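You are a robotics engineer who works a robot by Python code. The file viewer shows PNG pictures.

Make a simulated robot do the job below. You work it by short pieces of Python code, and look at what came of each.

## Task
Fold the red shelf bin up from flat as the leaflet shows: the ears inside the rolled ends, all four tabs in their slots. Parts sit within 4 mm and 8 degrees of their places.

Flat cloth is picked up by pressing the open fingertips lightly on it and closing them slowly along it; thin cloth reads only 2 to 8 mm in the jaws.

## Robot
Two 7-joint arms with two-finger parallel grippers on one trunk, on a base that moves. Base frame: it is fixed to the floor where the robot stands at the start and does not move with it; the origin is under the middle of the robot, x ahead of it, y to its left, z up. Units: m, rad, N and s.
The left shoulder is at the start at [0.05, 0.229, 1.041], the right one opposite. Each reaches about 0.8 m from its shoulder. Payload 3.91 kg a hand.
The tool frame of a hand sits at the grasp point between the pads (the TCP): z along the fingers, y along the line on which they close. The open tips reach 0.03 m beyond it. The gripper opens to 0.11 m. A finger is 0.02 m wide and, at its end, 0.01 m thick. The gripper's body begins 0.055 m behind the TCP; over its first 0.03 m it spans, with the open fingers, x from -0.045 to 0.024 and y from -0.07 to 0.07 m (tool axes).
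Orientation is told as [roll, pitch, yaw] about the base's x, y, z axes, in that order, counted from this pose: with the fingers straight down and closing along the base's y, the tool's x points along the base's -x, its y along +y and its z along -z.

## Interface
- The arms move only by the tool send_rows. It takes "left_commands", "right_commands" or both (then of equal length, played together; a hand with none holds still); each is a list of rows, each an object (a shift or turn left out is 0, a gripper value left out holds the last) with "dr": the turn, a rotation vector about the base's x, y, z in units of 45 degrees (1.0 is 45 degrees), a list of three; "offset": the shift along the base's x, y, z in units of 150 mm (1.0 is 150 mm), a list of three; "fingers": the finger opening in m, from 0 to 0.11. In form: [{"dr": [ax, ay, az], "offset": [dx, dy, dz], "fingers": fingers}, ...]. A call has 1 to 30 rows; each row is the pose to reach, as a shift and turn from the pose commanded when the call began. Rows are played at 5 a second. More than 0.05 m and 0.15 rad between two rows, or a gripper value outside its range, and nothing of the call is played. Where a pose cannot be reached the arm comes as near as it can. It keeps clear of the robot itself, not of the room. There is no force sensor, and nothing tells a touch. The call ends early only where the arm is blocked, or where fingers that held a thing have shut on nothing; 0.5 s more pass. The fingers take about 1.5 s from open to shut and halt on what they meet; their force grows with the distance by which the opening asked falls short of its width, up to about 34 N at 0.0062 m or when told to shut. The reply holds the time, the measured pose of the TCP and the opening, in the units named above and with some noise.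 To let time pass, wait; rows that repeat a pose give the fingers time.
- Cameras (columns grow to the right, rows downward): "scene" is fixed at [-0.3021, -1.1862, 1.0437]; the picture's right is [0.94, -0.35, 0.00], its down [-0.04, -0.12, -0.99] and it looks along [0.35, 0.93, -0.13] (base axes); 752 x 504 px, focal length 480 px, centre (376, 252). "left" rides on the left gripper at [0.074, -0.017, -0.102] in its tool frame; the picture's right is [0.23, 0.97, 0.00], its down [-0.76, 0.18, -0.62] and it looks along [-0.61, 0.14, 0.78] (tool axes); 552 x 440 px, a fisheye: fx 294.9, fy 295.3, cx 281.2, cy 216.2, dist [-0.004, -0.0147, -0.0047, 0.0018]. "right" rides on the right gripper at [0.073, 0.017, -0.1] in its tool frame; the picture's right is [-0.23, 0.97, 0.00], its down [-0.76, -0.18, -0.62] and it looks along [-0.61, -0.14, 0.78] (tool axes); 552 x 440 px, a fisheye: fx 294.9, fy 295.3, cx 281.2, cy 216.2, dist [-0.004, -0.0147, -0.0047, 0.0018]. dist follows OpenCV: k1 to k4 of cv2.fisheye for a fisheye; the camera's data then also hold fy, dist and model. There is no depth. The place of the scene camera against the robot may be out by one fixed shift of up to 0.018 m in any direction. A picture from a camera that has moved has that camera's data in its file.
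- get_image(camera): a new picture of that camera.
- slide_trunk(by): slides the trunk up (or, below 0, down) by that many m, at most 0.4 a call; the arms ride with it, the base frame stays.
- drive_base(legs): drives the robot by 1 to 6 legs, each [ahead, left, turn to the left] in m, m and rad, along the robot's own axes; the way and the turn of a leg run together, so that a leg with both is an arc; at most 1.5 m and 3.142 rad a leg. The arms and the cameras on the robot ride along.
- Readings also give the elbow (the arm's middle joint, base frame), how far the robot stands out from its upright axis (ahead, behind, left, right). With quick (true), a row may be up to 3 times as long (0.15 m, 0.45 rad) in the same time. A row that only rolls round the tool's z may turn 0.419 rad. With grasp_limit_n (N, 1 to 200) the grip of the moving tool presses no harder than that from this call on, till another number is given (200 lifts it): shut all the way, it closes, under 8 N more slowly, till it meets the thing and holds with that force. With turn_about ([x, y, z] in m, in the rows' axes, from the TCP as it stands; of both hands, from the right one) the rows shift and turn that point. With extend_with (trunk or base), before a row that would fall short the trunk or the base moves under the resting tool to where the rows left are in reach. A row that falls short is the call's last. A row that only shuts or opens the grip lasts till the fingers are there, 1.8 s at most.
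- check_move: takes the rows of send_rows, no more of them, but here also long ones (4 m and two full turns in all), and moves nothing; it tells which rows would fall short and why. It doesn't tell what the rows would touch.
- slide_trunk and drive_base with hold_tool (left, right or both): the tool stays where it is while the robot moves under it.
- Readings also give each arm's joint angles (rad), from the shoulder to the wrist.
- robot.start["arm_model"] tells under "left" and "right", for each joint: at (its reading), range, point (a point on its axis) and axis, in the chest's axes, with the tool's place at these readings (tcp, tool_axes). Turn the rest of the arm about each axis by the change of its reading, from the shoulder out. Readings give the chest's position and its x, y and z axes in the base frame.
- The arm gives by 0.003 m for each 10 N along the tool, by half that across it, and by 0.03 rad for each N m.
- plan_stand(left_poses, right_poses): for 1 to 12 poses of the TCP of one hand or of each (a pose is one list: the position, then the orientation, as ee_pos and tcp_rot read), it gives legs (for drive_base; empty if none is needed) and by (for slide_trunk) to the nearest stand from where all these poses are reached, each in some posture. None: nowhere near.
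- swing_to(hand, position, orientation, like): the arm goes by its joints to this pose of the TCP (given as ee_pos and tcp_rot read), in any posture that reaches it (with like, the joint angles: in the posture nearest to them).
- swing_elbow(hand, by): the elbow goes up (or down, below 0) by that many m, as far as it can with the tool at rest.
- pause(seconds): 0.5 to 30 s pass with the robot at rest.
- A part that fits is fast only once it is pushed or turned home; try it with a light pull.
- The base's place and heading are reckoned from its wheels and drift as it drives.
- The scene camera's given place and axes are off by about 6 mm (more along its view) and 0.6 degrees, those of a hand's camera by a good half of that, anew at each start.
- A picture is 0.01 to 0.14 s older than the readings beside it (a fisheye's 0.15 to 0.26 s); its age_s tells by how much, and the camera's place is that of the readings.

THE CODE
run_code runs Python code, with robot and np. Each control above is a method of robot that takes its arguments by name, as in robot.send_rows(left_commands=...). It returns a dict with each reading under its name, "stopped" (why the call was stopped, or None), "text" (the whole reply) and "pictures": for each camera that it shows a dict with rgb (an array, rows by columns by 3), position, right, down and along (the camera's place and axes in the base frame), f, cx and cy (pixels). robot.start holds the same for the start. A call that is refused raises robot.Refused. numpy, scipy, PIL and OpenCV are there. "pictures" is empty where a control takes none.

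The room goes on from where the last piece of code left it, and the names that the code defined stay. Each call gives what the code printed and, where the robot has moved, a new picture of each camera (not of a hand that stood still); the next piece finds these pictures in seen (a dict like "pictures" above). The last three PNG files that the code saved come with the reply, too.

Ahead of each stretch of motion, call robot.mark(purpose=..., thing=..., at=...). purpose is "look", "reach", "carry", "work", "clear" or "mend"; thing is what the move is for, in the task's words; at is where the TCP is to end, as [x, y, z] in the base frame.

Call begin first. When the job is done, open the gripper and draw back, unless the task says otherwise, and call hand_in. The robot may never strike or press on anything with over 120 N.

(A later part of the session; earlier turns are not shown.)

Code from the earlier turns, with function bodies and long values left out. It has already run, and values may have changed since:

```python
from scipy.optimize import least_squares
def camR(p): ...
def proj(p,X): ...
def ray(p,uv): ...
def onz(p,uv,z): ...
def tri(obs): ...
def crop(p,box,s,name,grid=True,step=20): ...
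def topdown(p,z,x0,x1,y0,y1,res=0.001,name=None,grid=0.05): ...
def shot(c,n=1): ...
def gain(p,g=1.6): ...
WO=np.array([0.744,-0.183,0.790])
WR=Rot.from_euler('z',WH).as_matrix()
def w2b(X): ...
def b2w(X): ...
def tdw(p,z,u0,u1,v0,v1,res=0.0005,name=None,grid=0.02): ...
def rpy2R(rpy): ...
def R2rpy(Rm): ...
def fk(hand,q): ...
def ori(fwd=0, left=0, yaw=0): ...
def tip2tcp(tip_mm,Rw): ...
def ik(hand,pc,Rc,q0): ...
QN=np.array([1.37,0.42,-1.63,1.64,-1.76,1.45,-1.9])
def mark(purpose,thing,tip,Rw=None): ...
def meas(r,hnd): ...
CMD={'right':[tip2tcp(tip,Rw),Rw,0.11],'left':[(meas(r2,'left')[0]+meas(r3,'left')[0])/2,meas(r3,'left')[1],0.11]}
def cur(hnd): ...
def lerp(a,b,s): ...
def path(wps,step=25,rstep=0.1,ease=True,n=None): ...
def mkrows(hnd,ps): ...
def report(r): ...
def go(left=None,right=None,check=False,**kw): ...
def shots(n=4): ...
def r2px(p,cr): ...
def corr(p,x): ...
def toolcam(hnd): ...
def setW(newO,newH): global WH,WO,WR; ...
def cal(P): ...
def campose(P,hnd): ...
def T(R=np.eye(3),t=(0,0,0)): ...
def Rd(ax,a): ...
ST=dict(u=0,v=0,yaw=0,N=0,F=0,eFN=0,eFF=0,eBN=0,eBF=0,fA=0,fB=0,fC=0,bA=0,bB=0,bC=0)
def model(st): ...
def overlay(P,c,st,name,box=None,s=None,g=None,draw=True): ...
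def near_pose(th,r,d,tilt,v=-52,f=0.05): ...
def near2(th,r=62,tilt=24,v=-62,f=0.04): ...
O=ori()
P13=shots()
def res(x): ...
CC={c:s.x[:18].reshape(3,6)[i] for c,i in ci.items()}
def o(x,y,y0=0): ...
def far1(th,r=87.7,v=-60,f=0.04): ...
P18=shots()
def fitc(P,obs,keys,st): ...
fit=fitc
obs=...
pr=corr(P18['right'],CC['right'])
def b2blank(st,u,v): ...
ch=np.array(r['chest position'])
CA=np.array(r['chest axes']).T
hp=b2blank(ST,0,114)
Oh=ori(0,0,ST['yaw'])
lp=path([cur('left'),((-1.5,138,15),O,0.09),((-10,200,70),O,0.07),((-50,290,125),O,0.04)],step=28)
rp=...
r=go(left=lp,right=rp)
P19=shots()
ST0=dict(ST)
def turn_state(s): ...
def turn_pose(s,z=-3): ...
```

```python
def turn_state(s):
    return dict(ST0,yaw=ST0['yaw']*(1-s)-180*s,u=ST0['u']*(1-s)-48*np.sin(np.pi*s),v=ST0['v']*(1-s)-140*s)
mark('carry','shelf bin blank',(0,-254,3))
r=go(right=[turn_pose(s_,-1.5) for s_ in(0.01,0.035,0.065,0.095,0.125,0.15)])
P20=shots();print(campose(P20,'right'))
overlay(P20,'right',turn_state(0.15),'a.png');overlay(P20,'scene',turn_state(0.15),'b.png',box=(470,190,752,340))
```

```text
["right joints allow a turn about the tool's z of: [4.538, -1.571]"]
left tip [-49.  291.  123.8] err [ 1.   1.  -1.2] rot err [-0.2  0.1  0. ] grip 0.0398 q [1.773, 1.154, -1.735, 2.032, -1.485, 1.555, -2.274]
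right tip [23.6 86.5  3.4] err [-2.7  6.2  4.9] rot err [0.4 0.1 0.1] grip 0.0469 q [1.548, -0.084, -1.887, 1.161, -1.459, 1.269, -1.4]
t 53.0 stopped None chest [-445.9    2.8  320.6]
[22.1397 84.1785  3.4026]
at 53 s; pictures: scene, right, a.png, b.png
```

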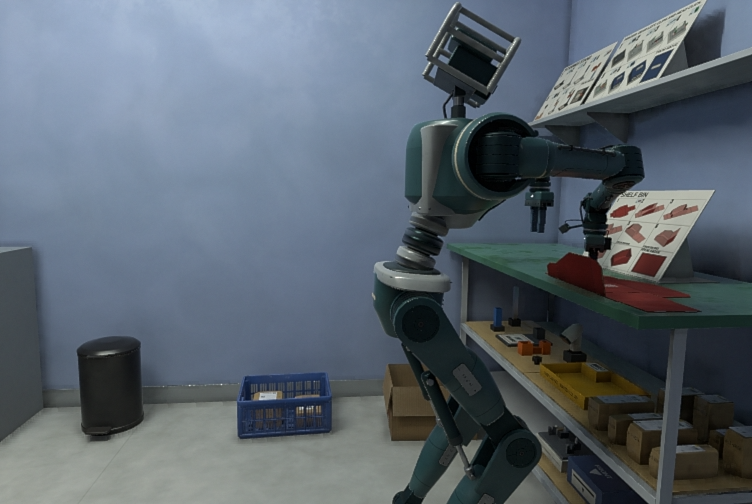

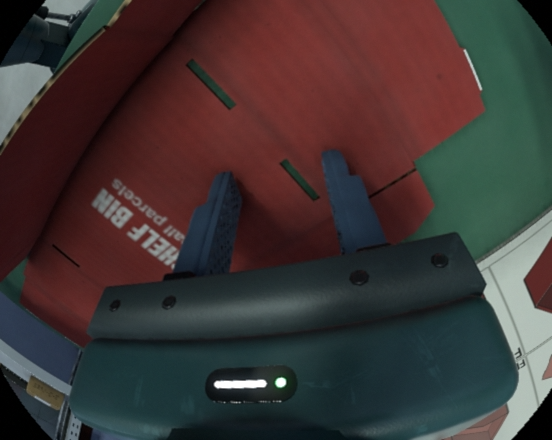

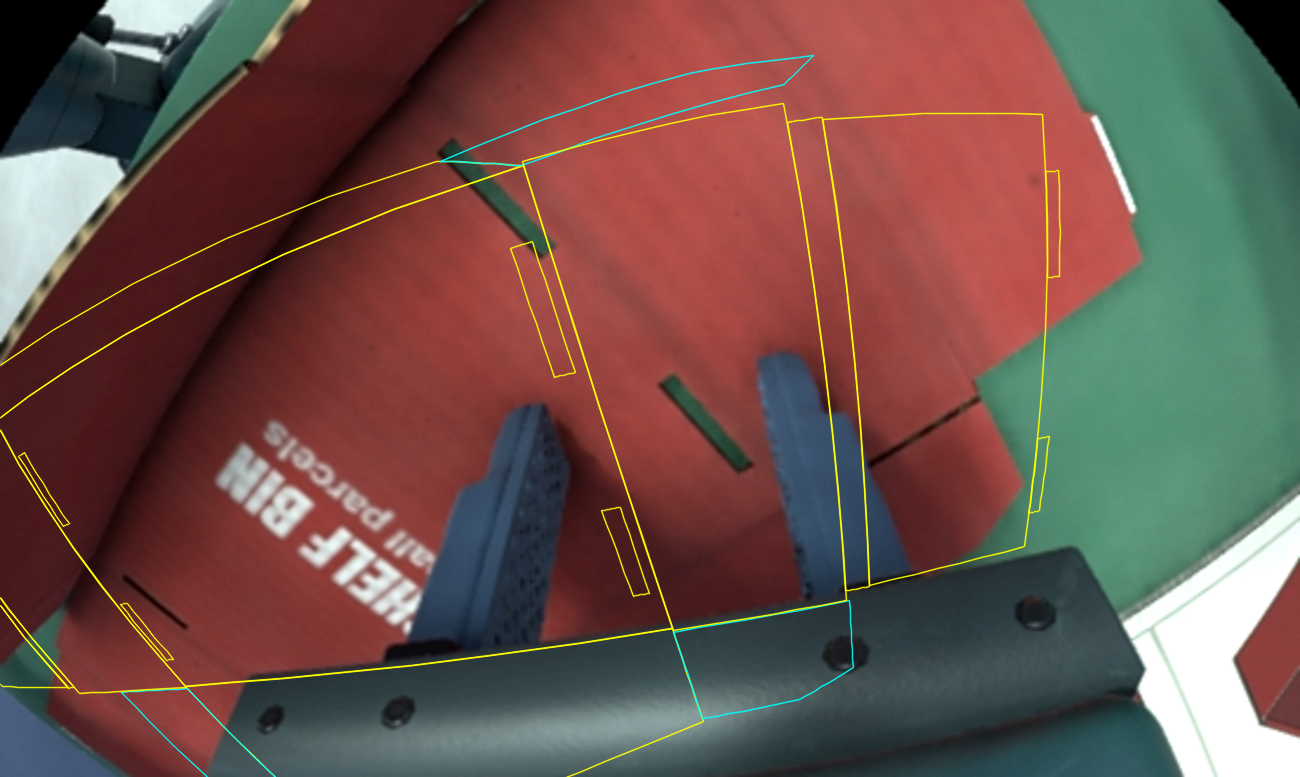

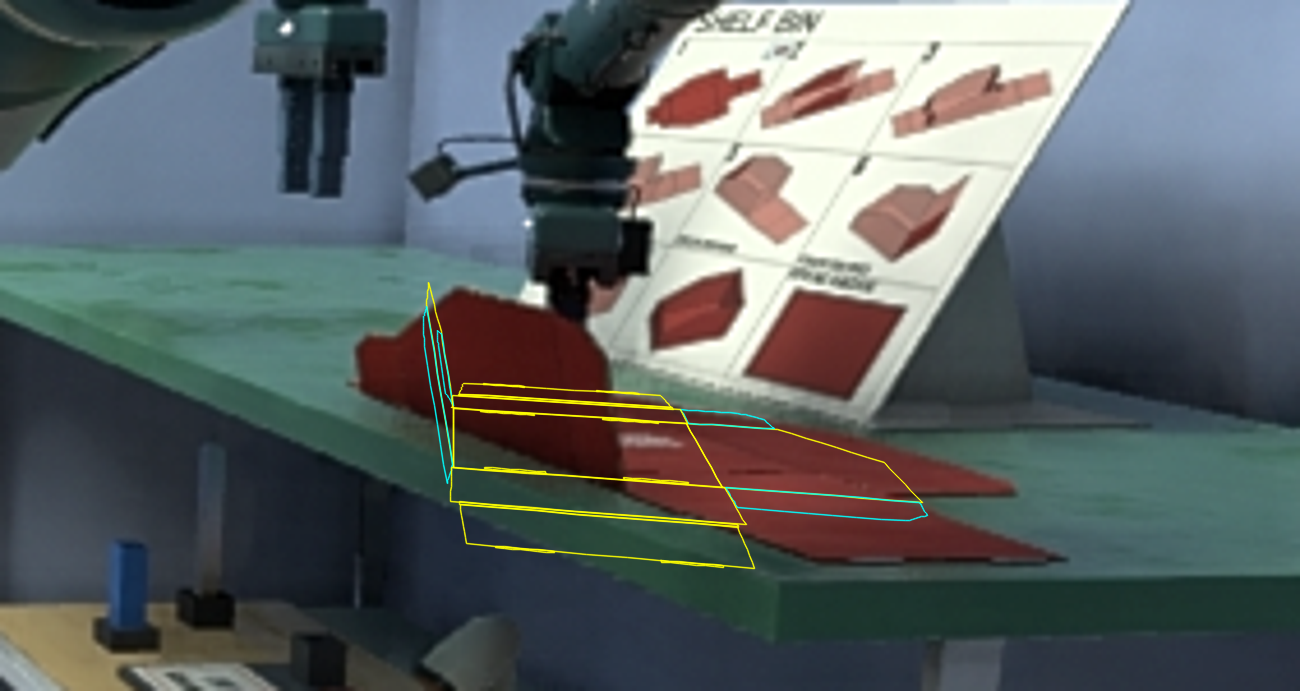

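```python
obs=[('right','sFN','c',o(497,198)),('right','sFF','c',o(706,423)),('right','sBF','c',o(155,602)),('right','tf1','c',o(1114,163)),('right','fC',2,o(1143,259)),('right','fA',2,o(981,394))]
ST.update(fit(P20,obs,['u','v','yaw'],dict(ST,dz=0.5)))
def wallgrip(st,rr,f,dz=0,ang=78.5,vb=-20):
    t=np.radians(ang);p=b2blank(st,-67-rr*np.cos(t),vb)+[0,0,1.5+rr*np.sin(t)+dz]
    return (p,Rd('z',st['yaw'])@ori(90-ang,0,-90),f)
c=cur('right')
rp=path([c,((24,82,14),c[1],0.047),((-15,45,85),ori(4,0,-60),0.043),((-55,5,116),ori(9,0,-82),0.04),wallgrip(ST,113,0.036),wallgrip(ST,100,0.034)],step=25)
rp2=path([rp[-1],wallgrip(ST,50,0.03)],step=16)
go(right=rp+rp2,check=True)
mark('mend','raised side wall of the shelf bin',rp2[-1][0],rp2[-1][1])
r=go(right=rp+rp2)
P21=shots()
overlay(P21,'right',ST,'a.png');overlay(P21,'scene',ST,'b.png',box=(470,190,752,340))
```

```text
{'u': -31.8, 'v': 2.6, 'yaw': -11.8} [  0.5 -28.4 -10.9 -11.2  27.7  22.    2.2  11.7  -3.5  12.1 -11.3   2. ]
20 rows: every row is in reach
["right joints allow a turn about the tool's z of: [2.443, -3.491]", 'stopped in row 20 (right hand): the arm was blocked; the commanded pose is now the measured one']
STOPPED t: 57.4
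left_ee_pos: [0.756, 0.118, 0.9529]
left_tcp_rot: [-0.001, 0.001, -0.223]
left_grip_width: 0.0398
left_joint angles: [1.822, 1.15, -1.789, 2.032, -1.473, 1.538, -2.276]
left_elbow: [0.6005, 0.3772, 1.1516]
right_ee_pos: [0.6259, -0.1492, 0.9096]
right_tcp_rot: [0.247, 0.005, -1.999]
right_grip_width: 0.0306
right_joint angles: [1.927, 0.155, -1.95, 2.119, -1.646, 1.248, 0.586]
right_elbow: [0.5793, -0.4033, 1.2227]
right joints allow a turn about the tool's z of: [2.443, -3.491]
trunk travel left (down, up): [-0.342, 0.161]
robot x, y, heading: [0.3029, -0.076, -0.217]
stands out: [0.448, 0.295, 0.57, 0.327]
chest position: [0.3033, -0.0757, 1.119]
chest axes: [[0.976, -0.2176, 0.0002], [0.2176, 0.976, 0.0002], [-0.0002, -0.0002, 1.0]]
stopped in row 20 (right hand): the arm was blocked; the commanded pose is now the measured one
left tip [-48.4 290.6 123.6] err [ 1.6  0.6 -1.4] rot err [-0.1  0.1  0. ] grip 0.0398 q [1.822, 1.15, -1.789, 2.032, -1.473, 1.538, -2.276]
right tip [-109.    -0.    81.2] err [ 2.3  1.2 30.7] rot err [-0.3 -2.7  0. ] grip 0.0306 q [1.927, 0.155, -1.95, 2.119, -1.646, 1.248, 0.586]
t 57.4 stopped stopped in row 20 (right hand): the arm was blocked; the commanded pose is now the measured one chest [-447.     1.6  319.7]
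at 58 s; pictures: scene, right, a.png, b.png
```

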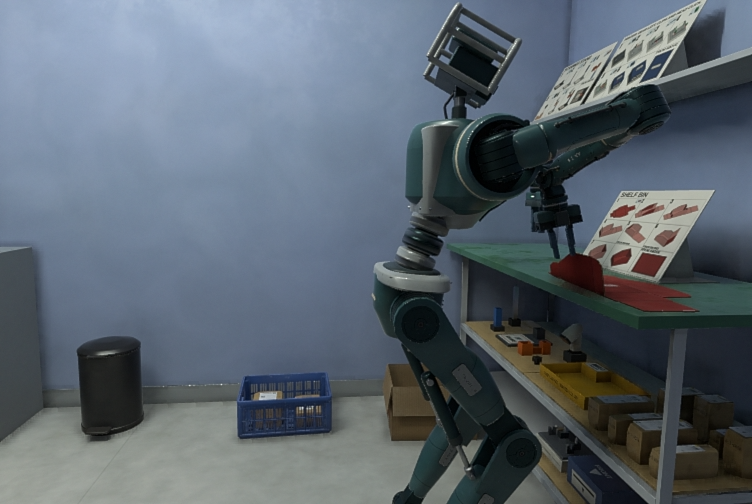

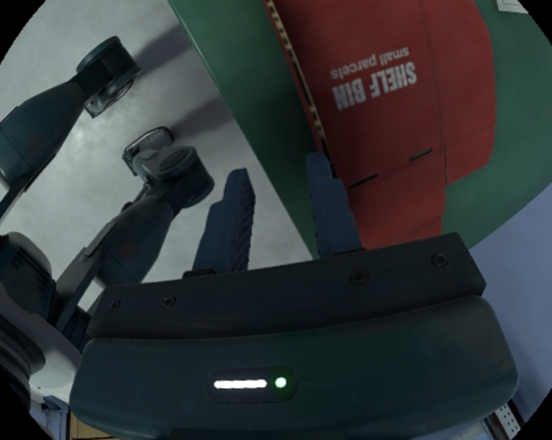

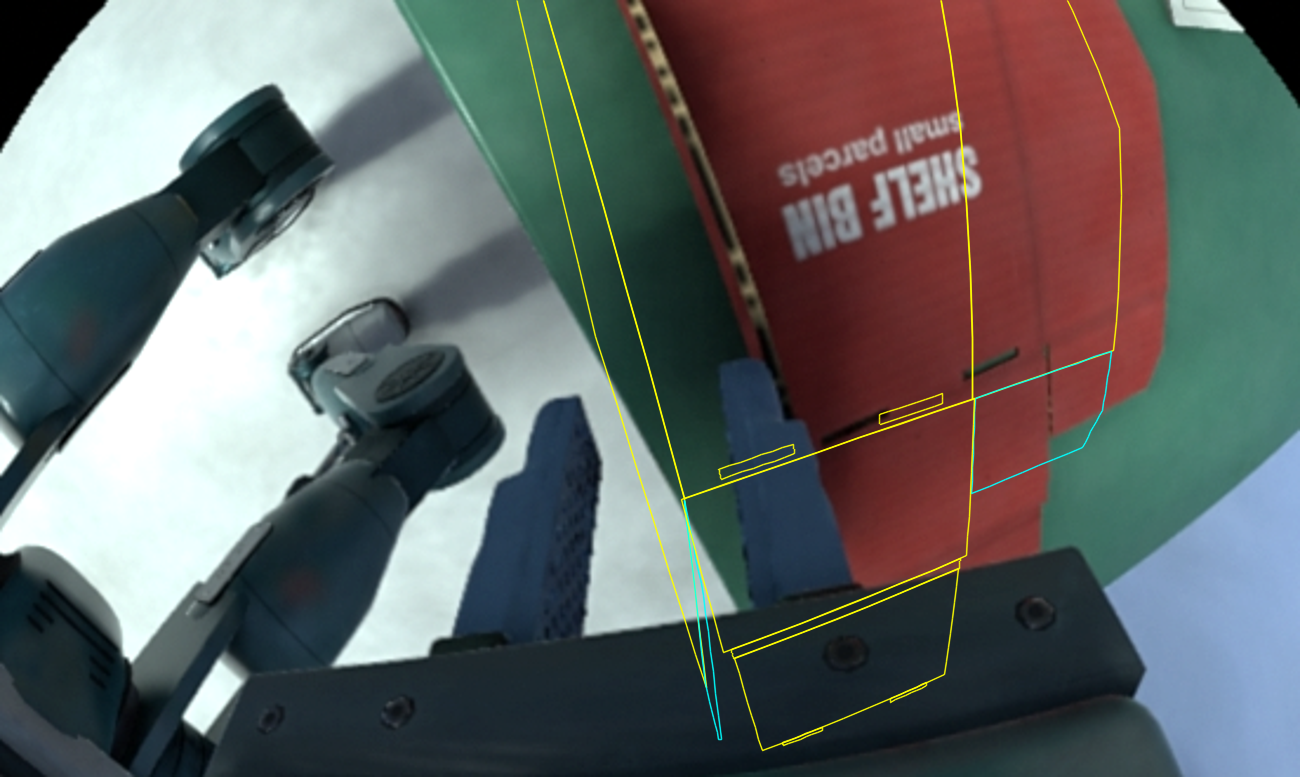

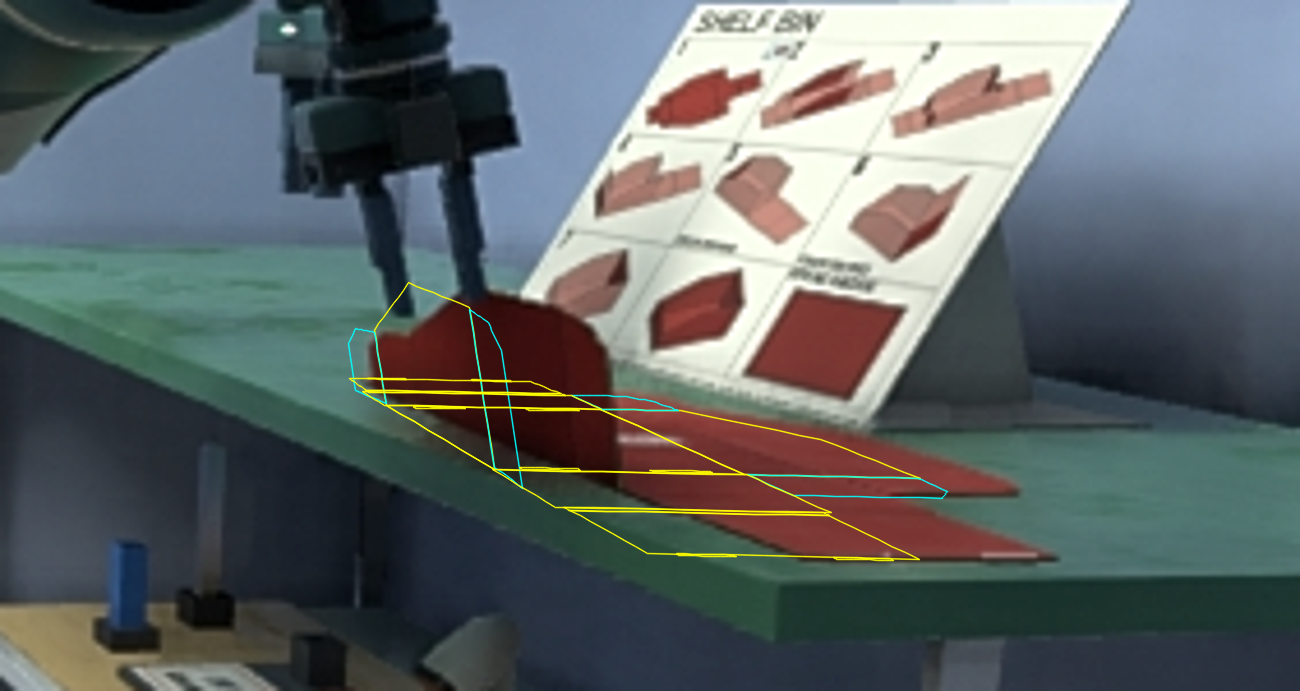

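```python
def resync(r,hnd,P=None):
    p,Rw=meas(r,hnd)
    if P is not None: p=(p+tip2tcp(campose(P,hnd),Rw))/2
    CMD[hnd]=[p,Rw,CMD[hnd][2]]
resync(r,'right',P21);print(cur('right')[0],campose(P21,'right'))
ST=dict(ST0)
obs=[('right','sFN','c',o(497,198)),('right','sFF','c',o(706,423)),('right','sBN','c',o(155,602)),('right','tf1','c',o(1114,163)),('right','fC',2,o(1143,259)),('right','fA',2,o(981,394))]
ST.update(fit(P20,obs,['u','v','yaw'],dict(ST,dz=0.5)))
overlay(P21,'right',ST,'a.png');overlay(P21,'scene',ST,'b.png',box=(520,200,720,320));overlay(P21,'left',ST,'c.png',box=(0,0,276,240))
```

```text
[-109.7821    0.1606   81.1797] [-110.5989    0.3638   81.1486]
{'u': -8.2, 'v': -4.4, 'yaw': -3.5} [-0.6 -0.8  1.5  1.1 -1.1  1.1  0.4  0.4  0.4 -0.4 -1.3 -0.4]
at 58 s; pictures: a.png, b.png, c.png
```

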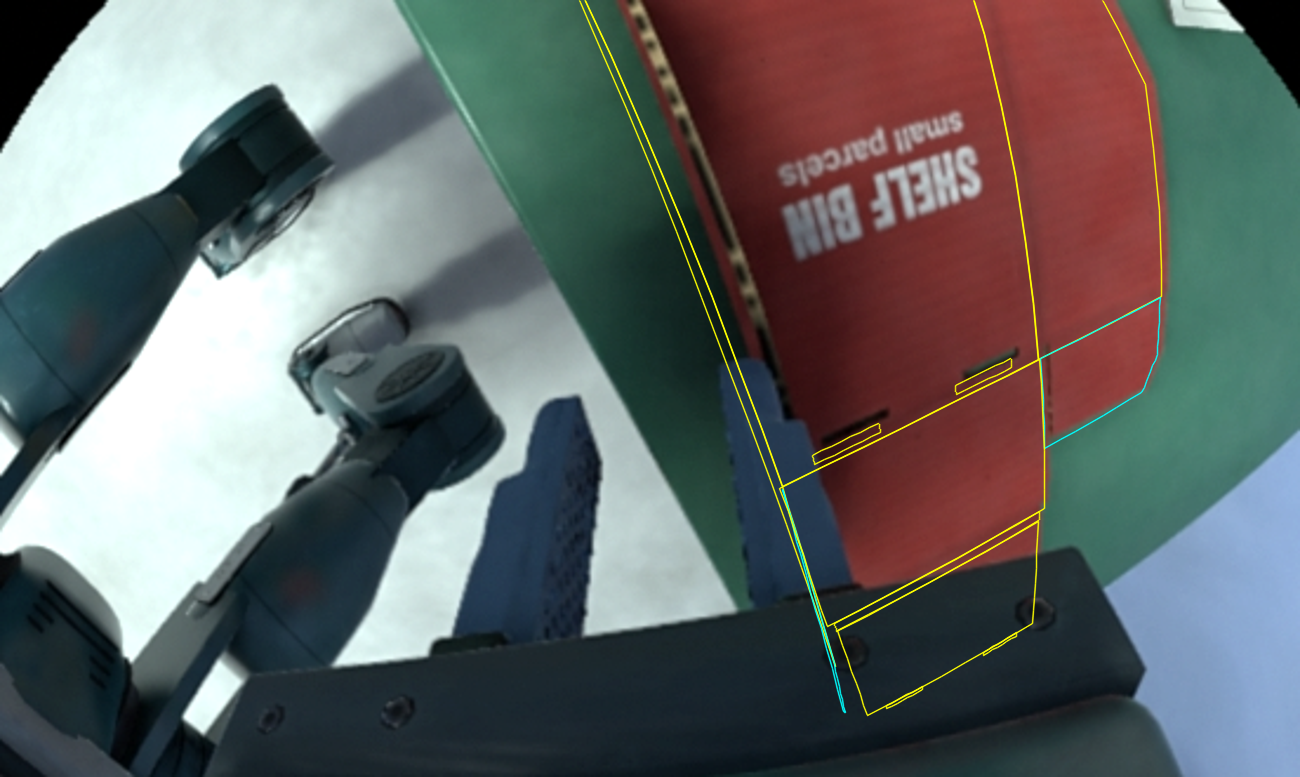

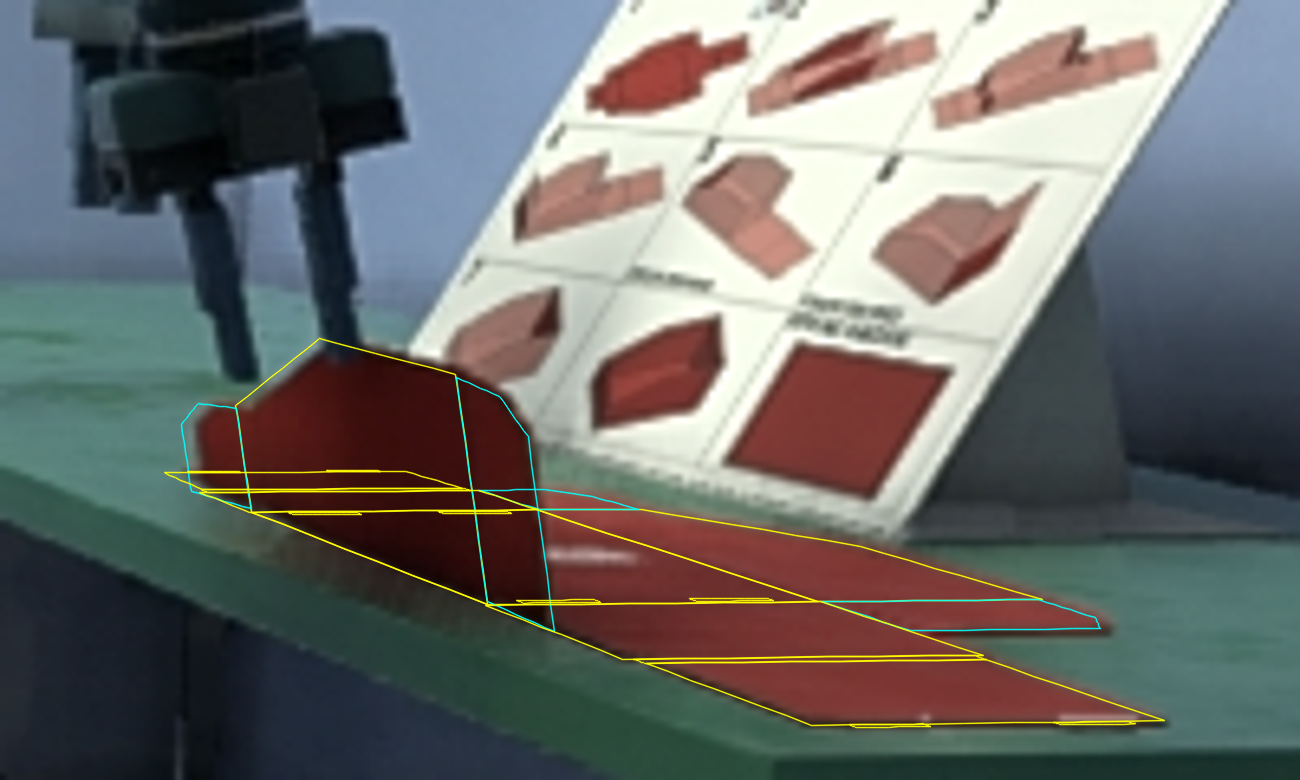

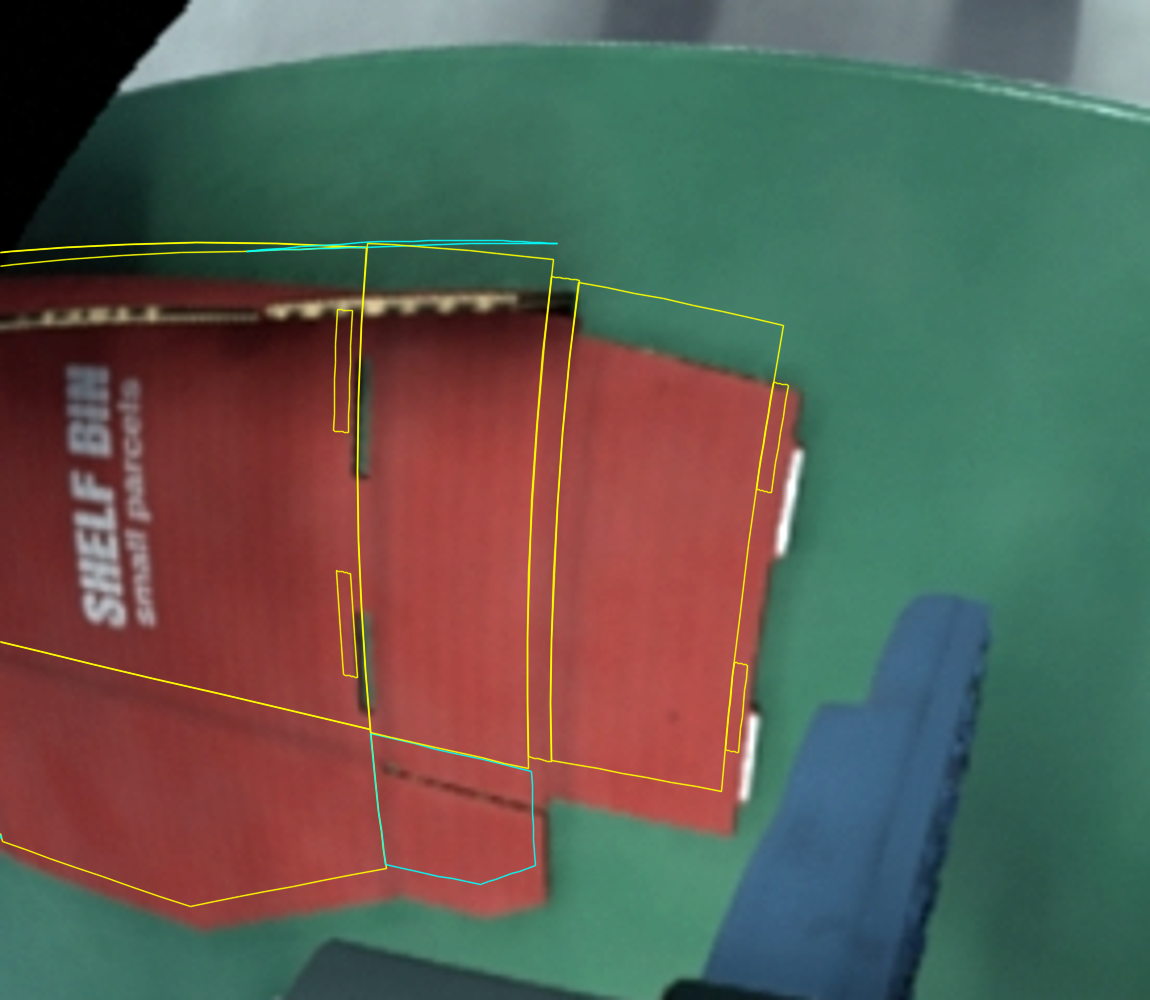

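```python
kk=1000/240
def ob(x,y,s,box=(0,0)): return np.array([box[0]+x/s-.5,box[1]+y/s-.5])
obs=[('right','sBF','c',o(992,363)),('right','sBN','c',o(855,428)),('right','eBF',4,o(1053,437)),('right','eBF',3,o(1148,386)),
('left','sFN','c',ob(362,418,kk)),('left','sFF','c',ob(365,662,kk)),('left','tf-1','c',ob(790,502,kk)),('left','tf1','c',ob(749,757,kk)),('left','fC',2,ob(735,835,kk)),('left','F',2,ob(205,930,kk)),('left','N',3,ob(262,315,kk)),('left','eFN',3,ob(516,298,kk))]
ST.update(fit(P21,obs,['u','v','yaw','N','eFN'],dict(ST,dz=0.5)))
overlay(P21,'right',ST,'a.png');overlay(P21,'scene',ST,'b.png',box=(520,200,720,320))
print(wallgrip(ST,110,0.04)[0],wallgrip(ST,50,0.04)[0])
```

```text
{'u': 0.3, 'v': 1.0, 'yaw': -4.8, 'N': 81.3, 'eFN': -7.6} [ 0.9 -0.5  0.7 -1.1 -0.6  0.6 -0.1 -0.1 -0.2 -0.8 -0.5  0.3  0.3 -0.7  0.2  0.2 -0.3  0.3 -1.4 -0.8  0.4  0.1  0.1  0. ]
[-89.997  -11.4523 109.2917] [-78.0769 -12.4537  50.4962]
at 58 s; pictures: a.png, b.png
```

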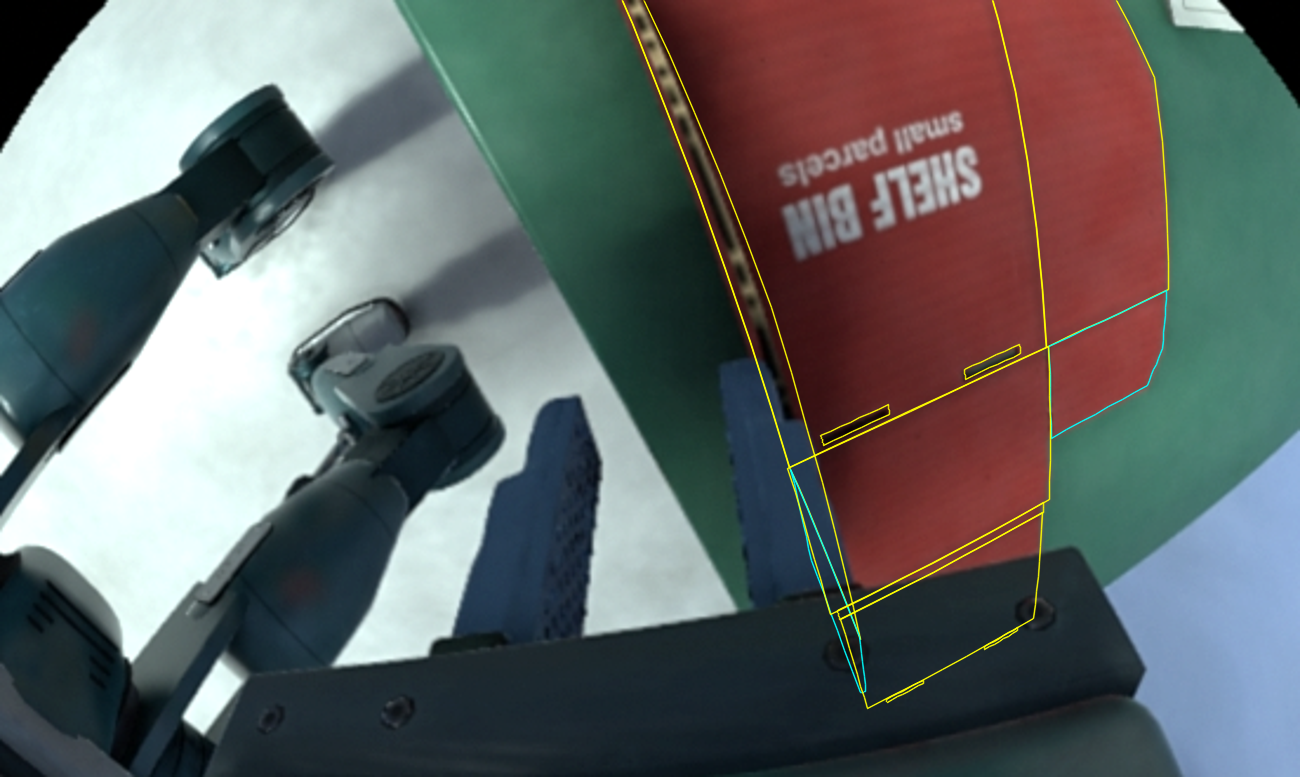

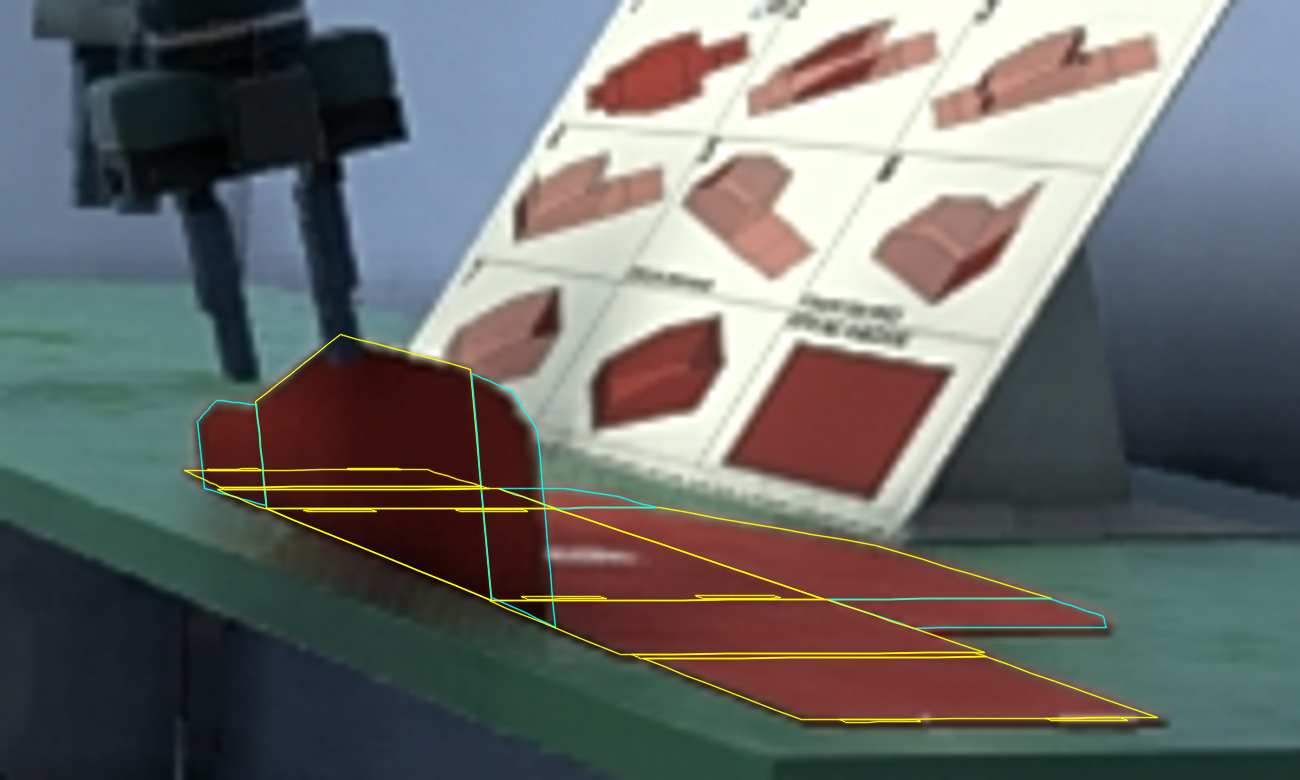

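```python
c=cur('right')
mark('mend','raised side wall of the shelf bin',wallgrip(ST,50,0.04)[0],wallgrip(ST,50,0.04)[1])
r=go(right=path([c,(c[0]-20*c[1][:,2]+[-1,0,0],c[1],0.031),((-104,-5,109),wallgrip(ST,1,0)[1],0.034),wallgrip(ST,104,0.04)],step=14))
P22=shots();print(campose(P22,'right'))
ST['N']=79
overlay(P22,'right',ST,'a.png')
```

```text
["right joints allow a turn about the tool's z of: [2.618, -3.316]"]
left tip [-48.  290.8 123.8] err [ 2.   0.8 -1.2] rot err [-0.1  0.2  0. ] grip 0.0398 q [1.82, 1.15, -1.789, 2.032, -1.473, 1.536, -2.276]
right tip [-86.4 -11.7 105.4] err [ 2.4 -0.1  2. ] rot err [-0.2  0.2  0.1] grip 0.0405 q [1.941, 0.264, -1.906, 2.079, -1.557, 1.257, 0.297]
t 58.9 stopped None chest [-446.9    1.7  320.2]
[-88.7991 -11.2307 103.6485]
at 59 s; pictures: scene, right, a.png
```

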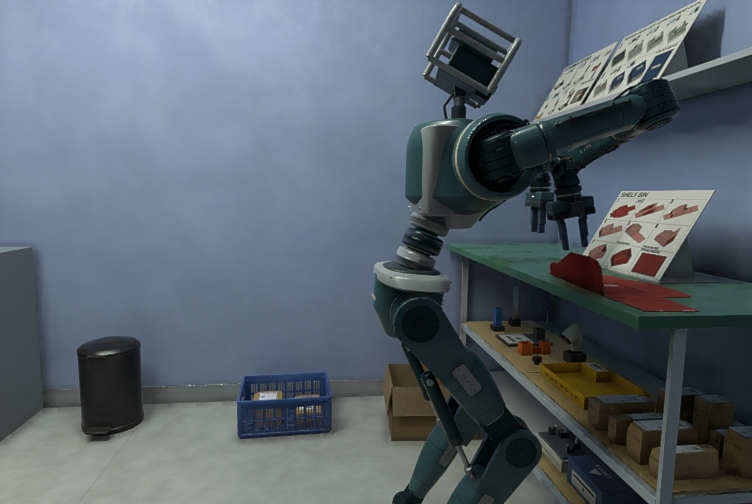

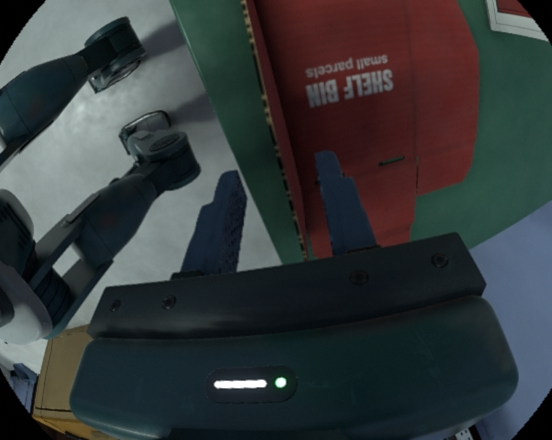

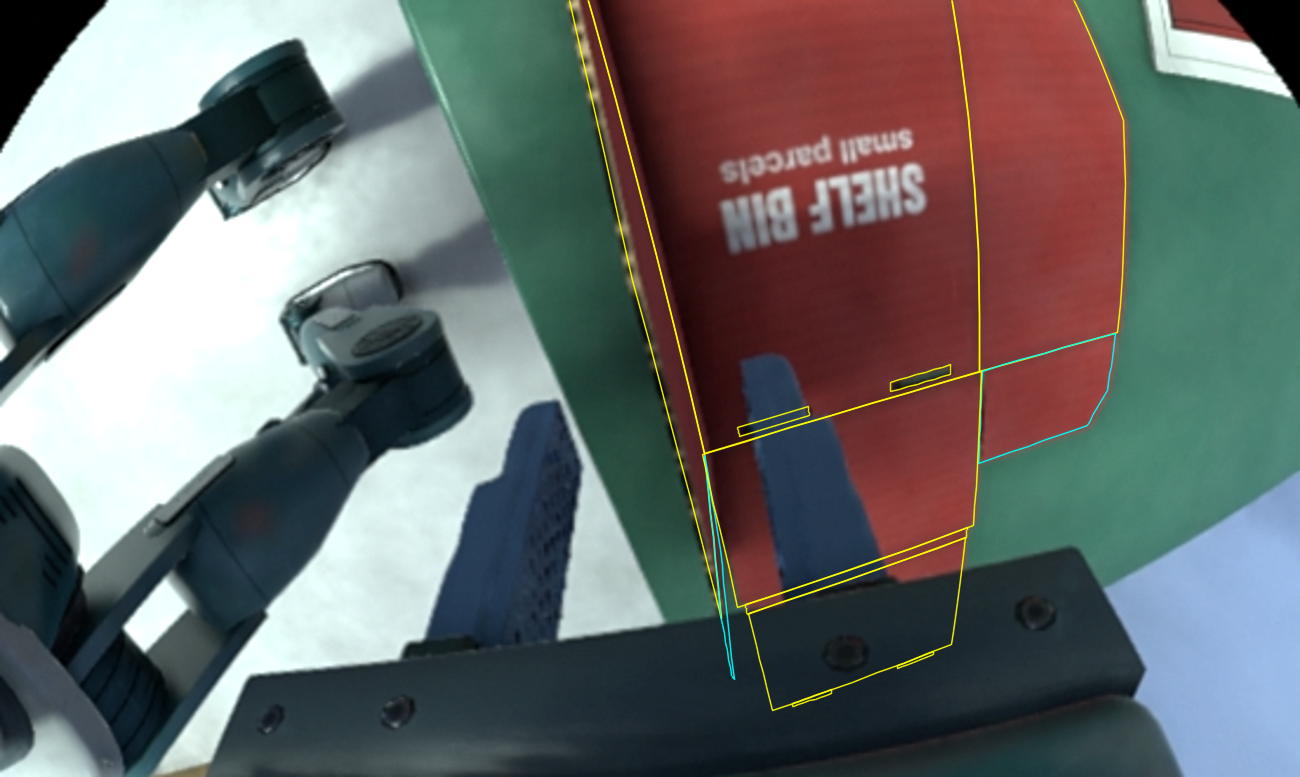

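```python
ST['N']=79.5;ST0=dict(ST)
rp=path([cur('right'),wallgrip(ST,75,0.034,ang=79.5),wallgrip(ST,45,0.02,ang=79.5)],step=16)+[wallgrip(ST,45,0.0,ang=79.5)]
r=go(right=rp,grasp_limit_n=25)
P23=shots()
def turn_state(s):
    return dict(ST0,yaw=ST0['yaw']*(1-s)-180*s,u=ST0['u']*(1-s)-40*np.sin(np.pi*s**0.7),v=ST0['v']*(1-s)-140*(1-(1-s)**2))
for s_ in np.linspace(0,1,13):
    pts=np.concatenate([np.concatenate([np.linspace(p[i],p[(i+1)%len(p)],10) for i in range(len(p))]) for p in model(turn_state(s_)).values()])
    d=np.hypot(np.maximum(186-pts[:,0],0),np.maximum(18-pts[:,1],0)).min()
    print(round(s_,2),np.round(wallgrip(turn_state(s_),45,0)[0]),round(d),round(pts[:,0].min()))
w=np.r_[0.35,0.7,np.ones(24),0.7,0.35];ss=np.cumsum(w)/w.sum()
tp=[wallgrip(turn_state(s_),45,0.0,dz=2*min(1,s_*20,(1-s_)*20),ang=79.5) for s_ in ss]
go(right=tp,check=True)
overlay(P23,'right',ST,'a.png')
```

```text
["right joints allow a turn about the tool's z of: [2.793, -3.316]"]
left tip [-48.  290.9 123.7] err [ 2.   0.9 -1.3] rot err [-0.1  0.2  0. ] grip 0.0398 q [1.82, 1.15, -1.789, 2.032, -1.475, 1.536, -2.276]
right tip [-75.8 -12.4  45.8] err [0.5 0.2 0.1] rot err [ 0.2 -0.2  0.1] grip 0.0025 q [1.829, 0.234, -2.018, 2.019, -1.695, 1.168, 0.311]
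t 61.4 stopped None chest [-447.1    1.7  320.8]
0.0 [-77. -13.  46.] 32 -96
0.08 [-99. -15.  46.] 54 -176
0.17 [-105.  -16.   46.] 46 -246
0.25 [-102.  -17.   46.] 25 -298
0.33 [-92. -18.  46.] 31 -330
0.42 [-75. -22.  46.] 32 -341
0.5 [-54. -28.  46.] 71 -337
0.58 [-30. -37.  46.] 113 -333
0.67 [ -5. -49.  46.] 156 -311
0.75 [ 19. -64.  46.] 171 -270
0.83 [ 42. -81.  46.] 166 -217
0.92 [  61. -100.   46.] 143 -193
1.0 [  76. -120.   46.] 102 -160
28 rows: every row is in reach
at 61 s; pictures: scene, right, a.png
```

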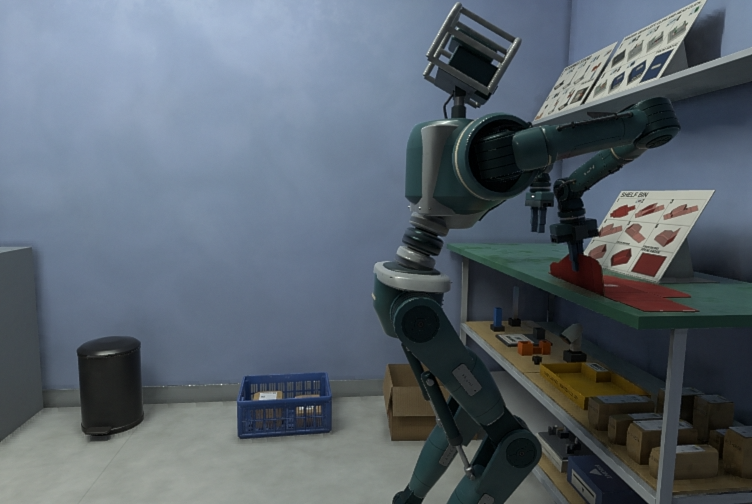

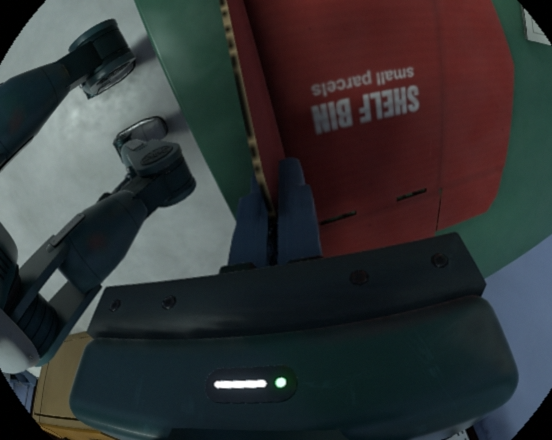

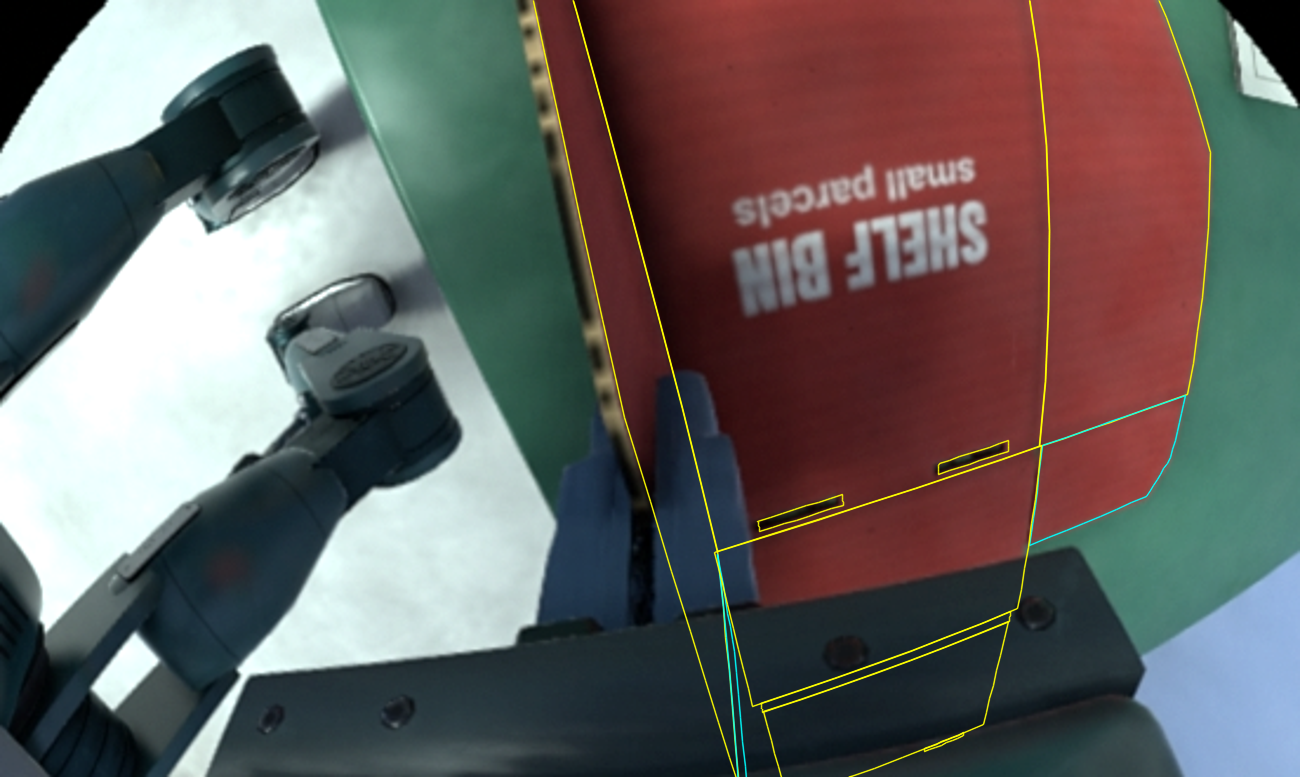

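```python
mark('carry','shelf bin blank',tp[-1][0],tp[-1][1])
r=go(right=tp[:16])
P24=shots()
st=turn_state(ss[15])
overlay(P24,'right',st,'a.png');overlay(P24,'scene',st,'b.png',box=(420,190,752,340))
```

```text
["right joints allow a turn about the tool's z of: [1.396, -4.538]"]
left tip [-48.  290.9 123.7] err [ 2.   0.9 -1.3] rot err [-0.1  0.1  0. ] grip 0.0398 q [1.819, 1.15, -1.791, 2.033, -1.477, 1.532, -2.276]
right tip [-33.9 -37.6  48.7] err [-1.5 -1.   0.9] rot err [ 0.1 -0.1 -0. ] grip 0.0026 q [1.77, 0.199, -1.99, 1.663, -1.382, 1.363, 1.665]
t 65.1 stopped None chest [-446.1    1.6  322.5]
at 65 s; pictures: scene, right, a.png, b.png
```

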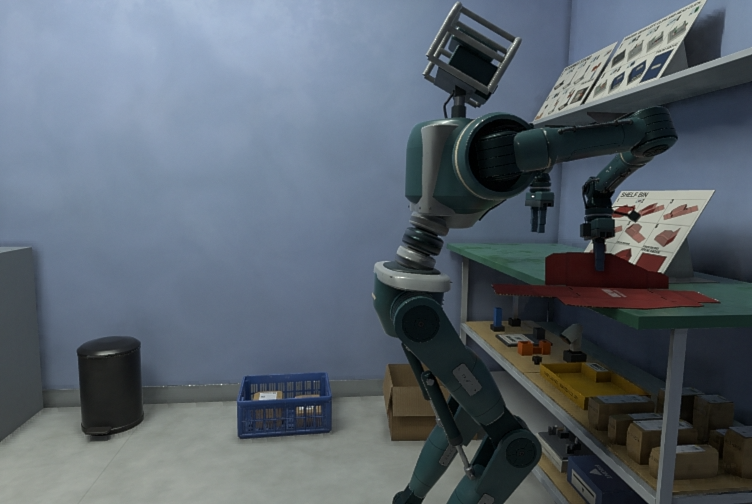

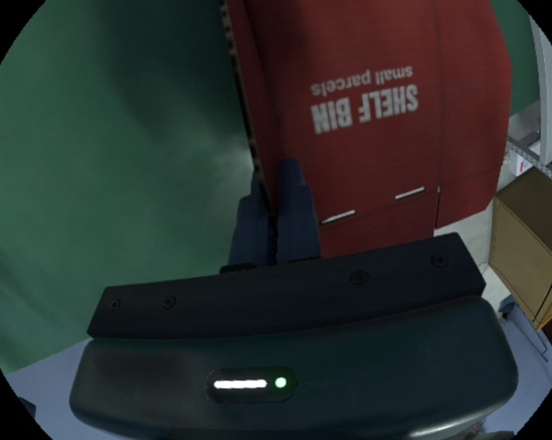

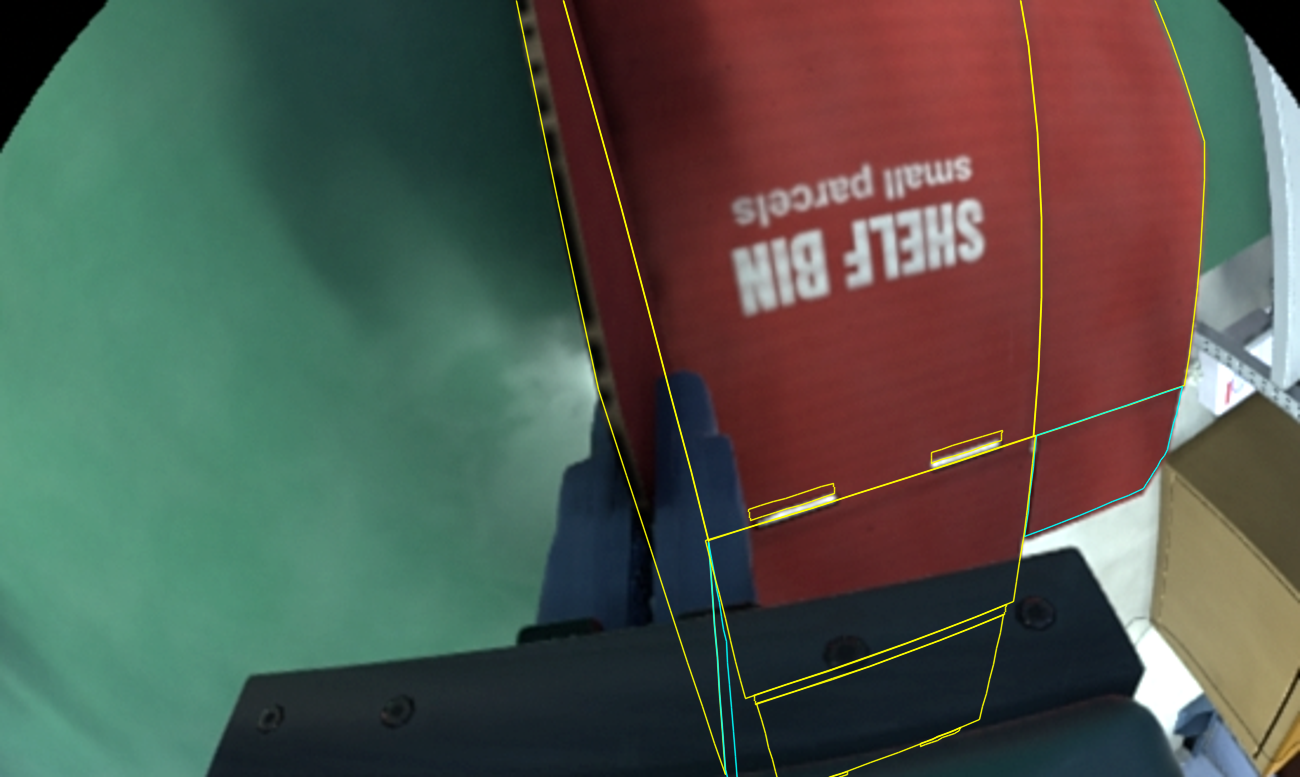

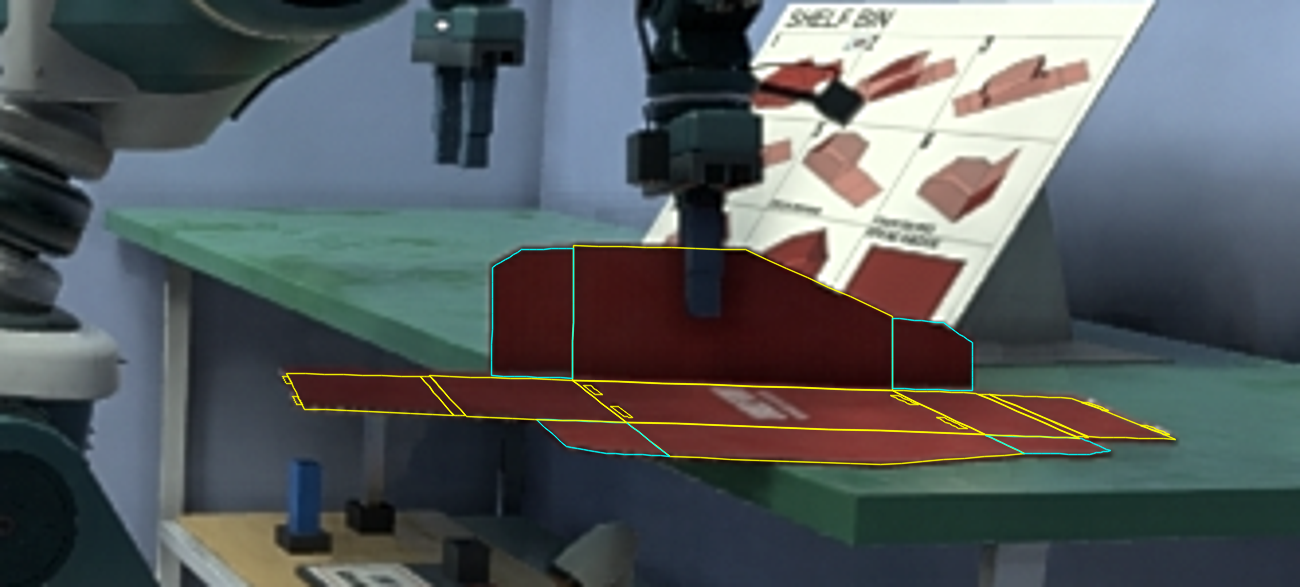

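```python
w=np.r_[0.5,np.ones(10),0.7,0.35];s2=ss[15]+(1-ss[15])*np.cumsum(w)/w.sum()
tp2=[wallgrip(turn_state(s_),45,0.0,dz=2*min(1,(1-s_)*20),ang=79.5) for s_ in s2]
lp=path([cur('left'),((-135,50,125),ori(4),0.04)],n=13)
rc=go(left=lp,right=tp2,check=True);assert 'every row is in reach' in rc['text']
r=go(left=lp,right=tp2)
P25=shots()
ST=turn_state(1)
overlay(P25,'right',ST,'a.png');overlay(P25,'left',ST,'b.png');overlay(P25,'scene',ST,'c.png',box=(520,210,752,340))
```

```text
13 rows: every row is in reach
["left joints allow a turn about the tool's z of: [1.571, -4.363]", "right joints allow a turn about the tool's z of: [0.698, -5.236]"]
left tip [-133.9   51.6  124. ] err [ 1.1  1.6 -1. ] rot err [0.1 0.2 0.1] grip 0.0398 q [1.808, 0.443, -1.71, 2.218, -1.487, 1.428, -1.386]
right tip [  73.6 -120.3   47.2] err [-1.6 -0.3  1.5] rot err [-0.1  0.2  0.3] grip 0.0026 q [1.703, 0.335, -2.016, 1.204, -1.164, 1.382, 2.334]
t 68.2 stopped None chest [-446.     1.8  322.2]
at 68 s; pictures: scene, right, left, a.png, b.png, c.png
```

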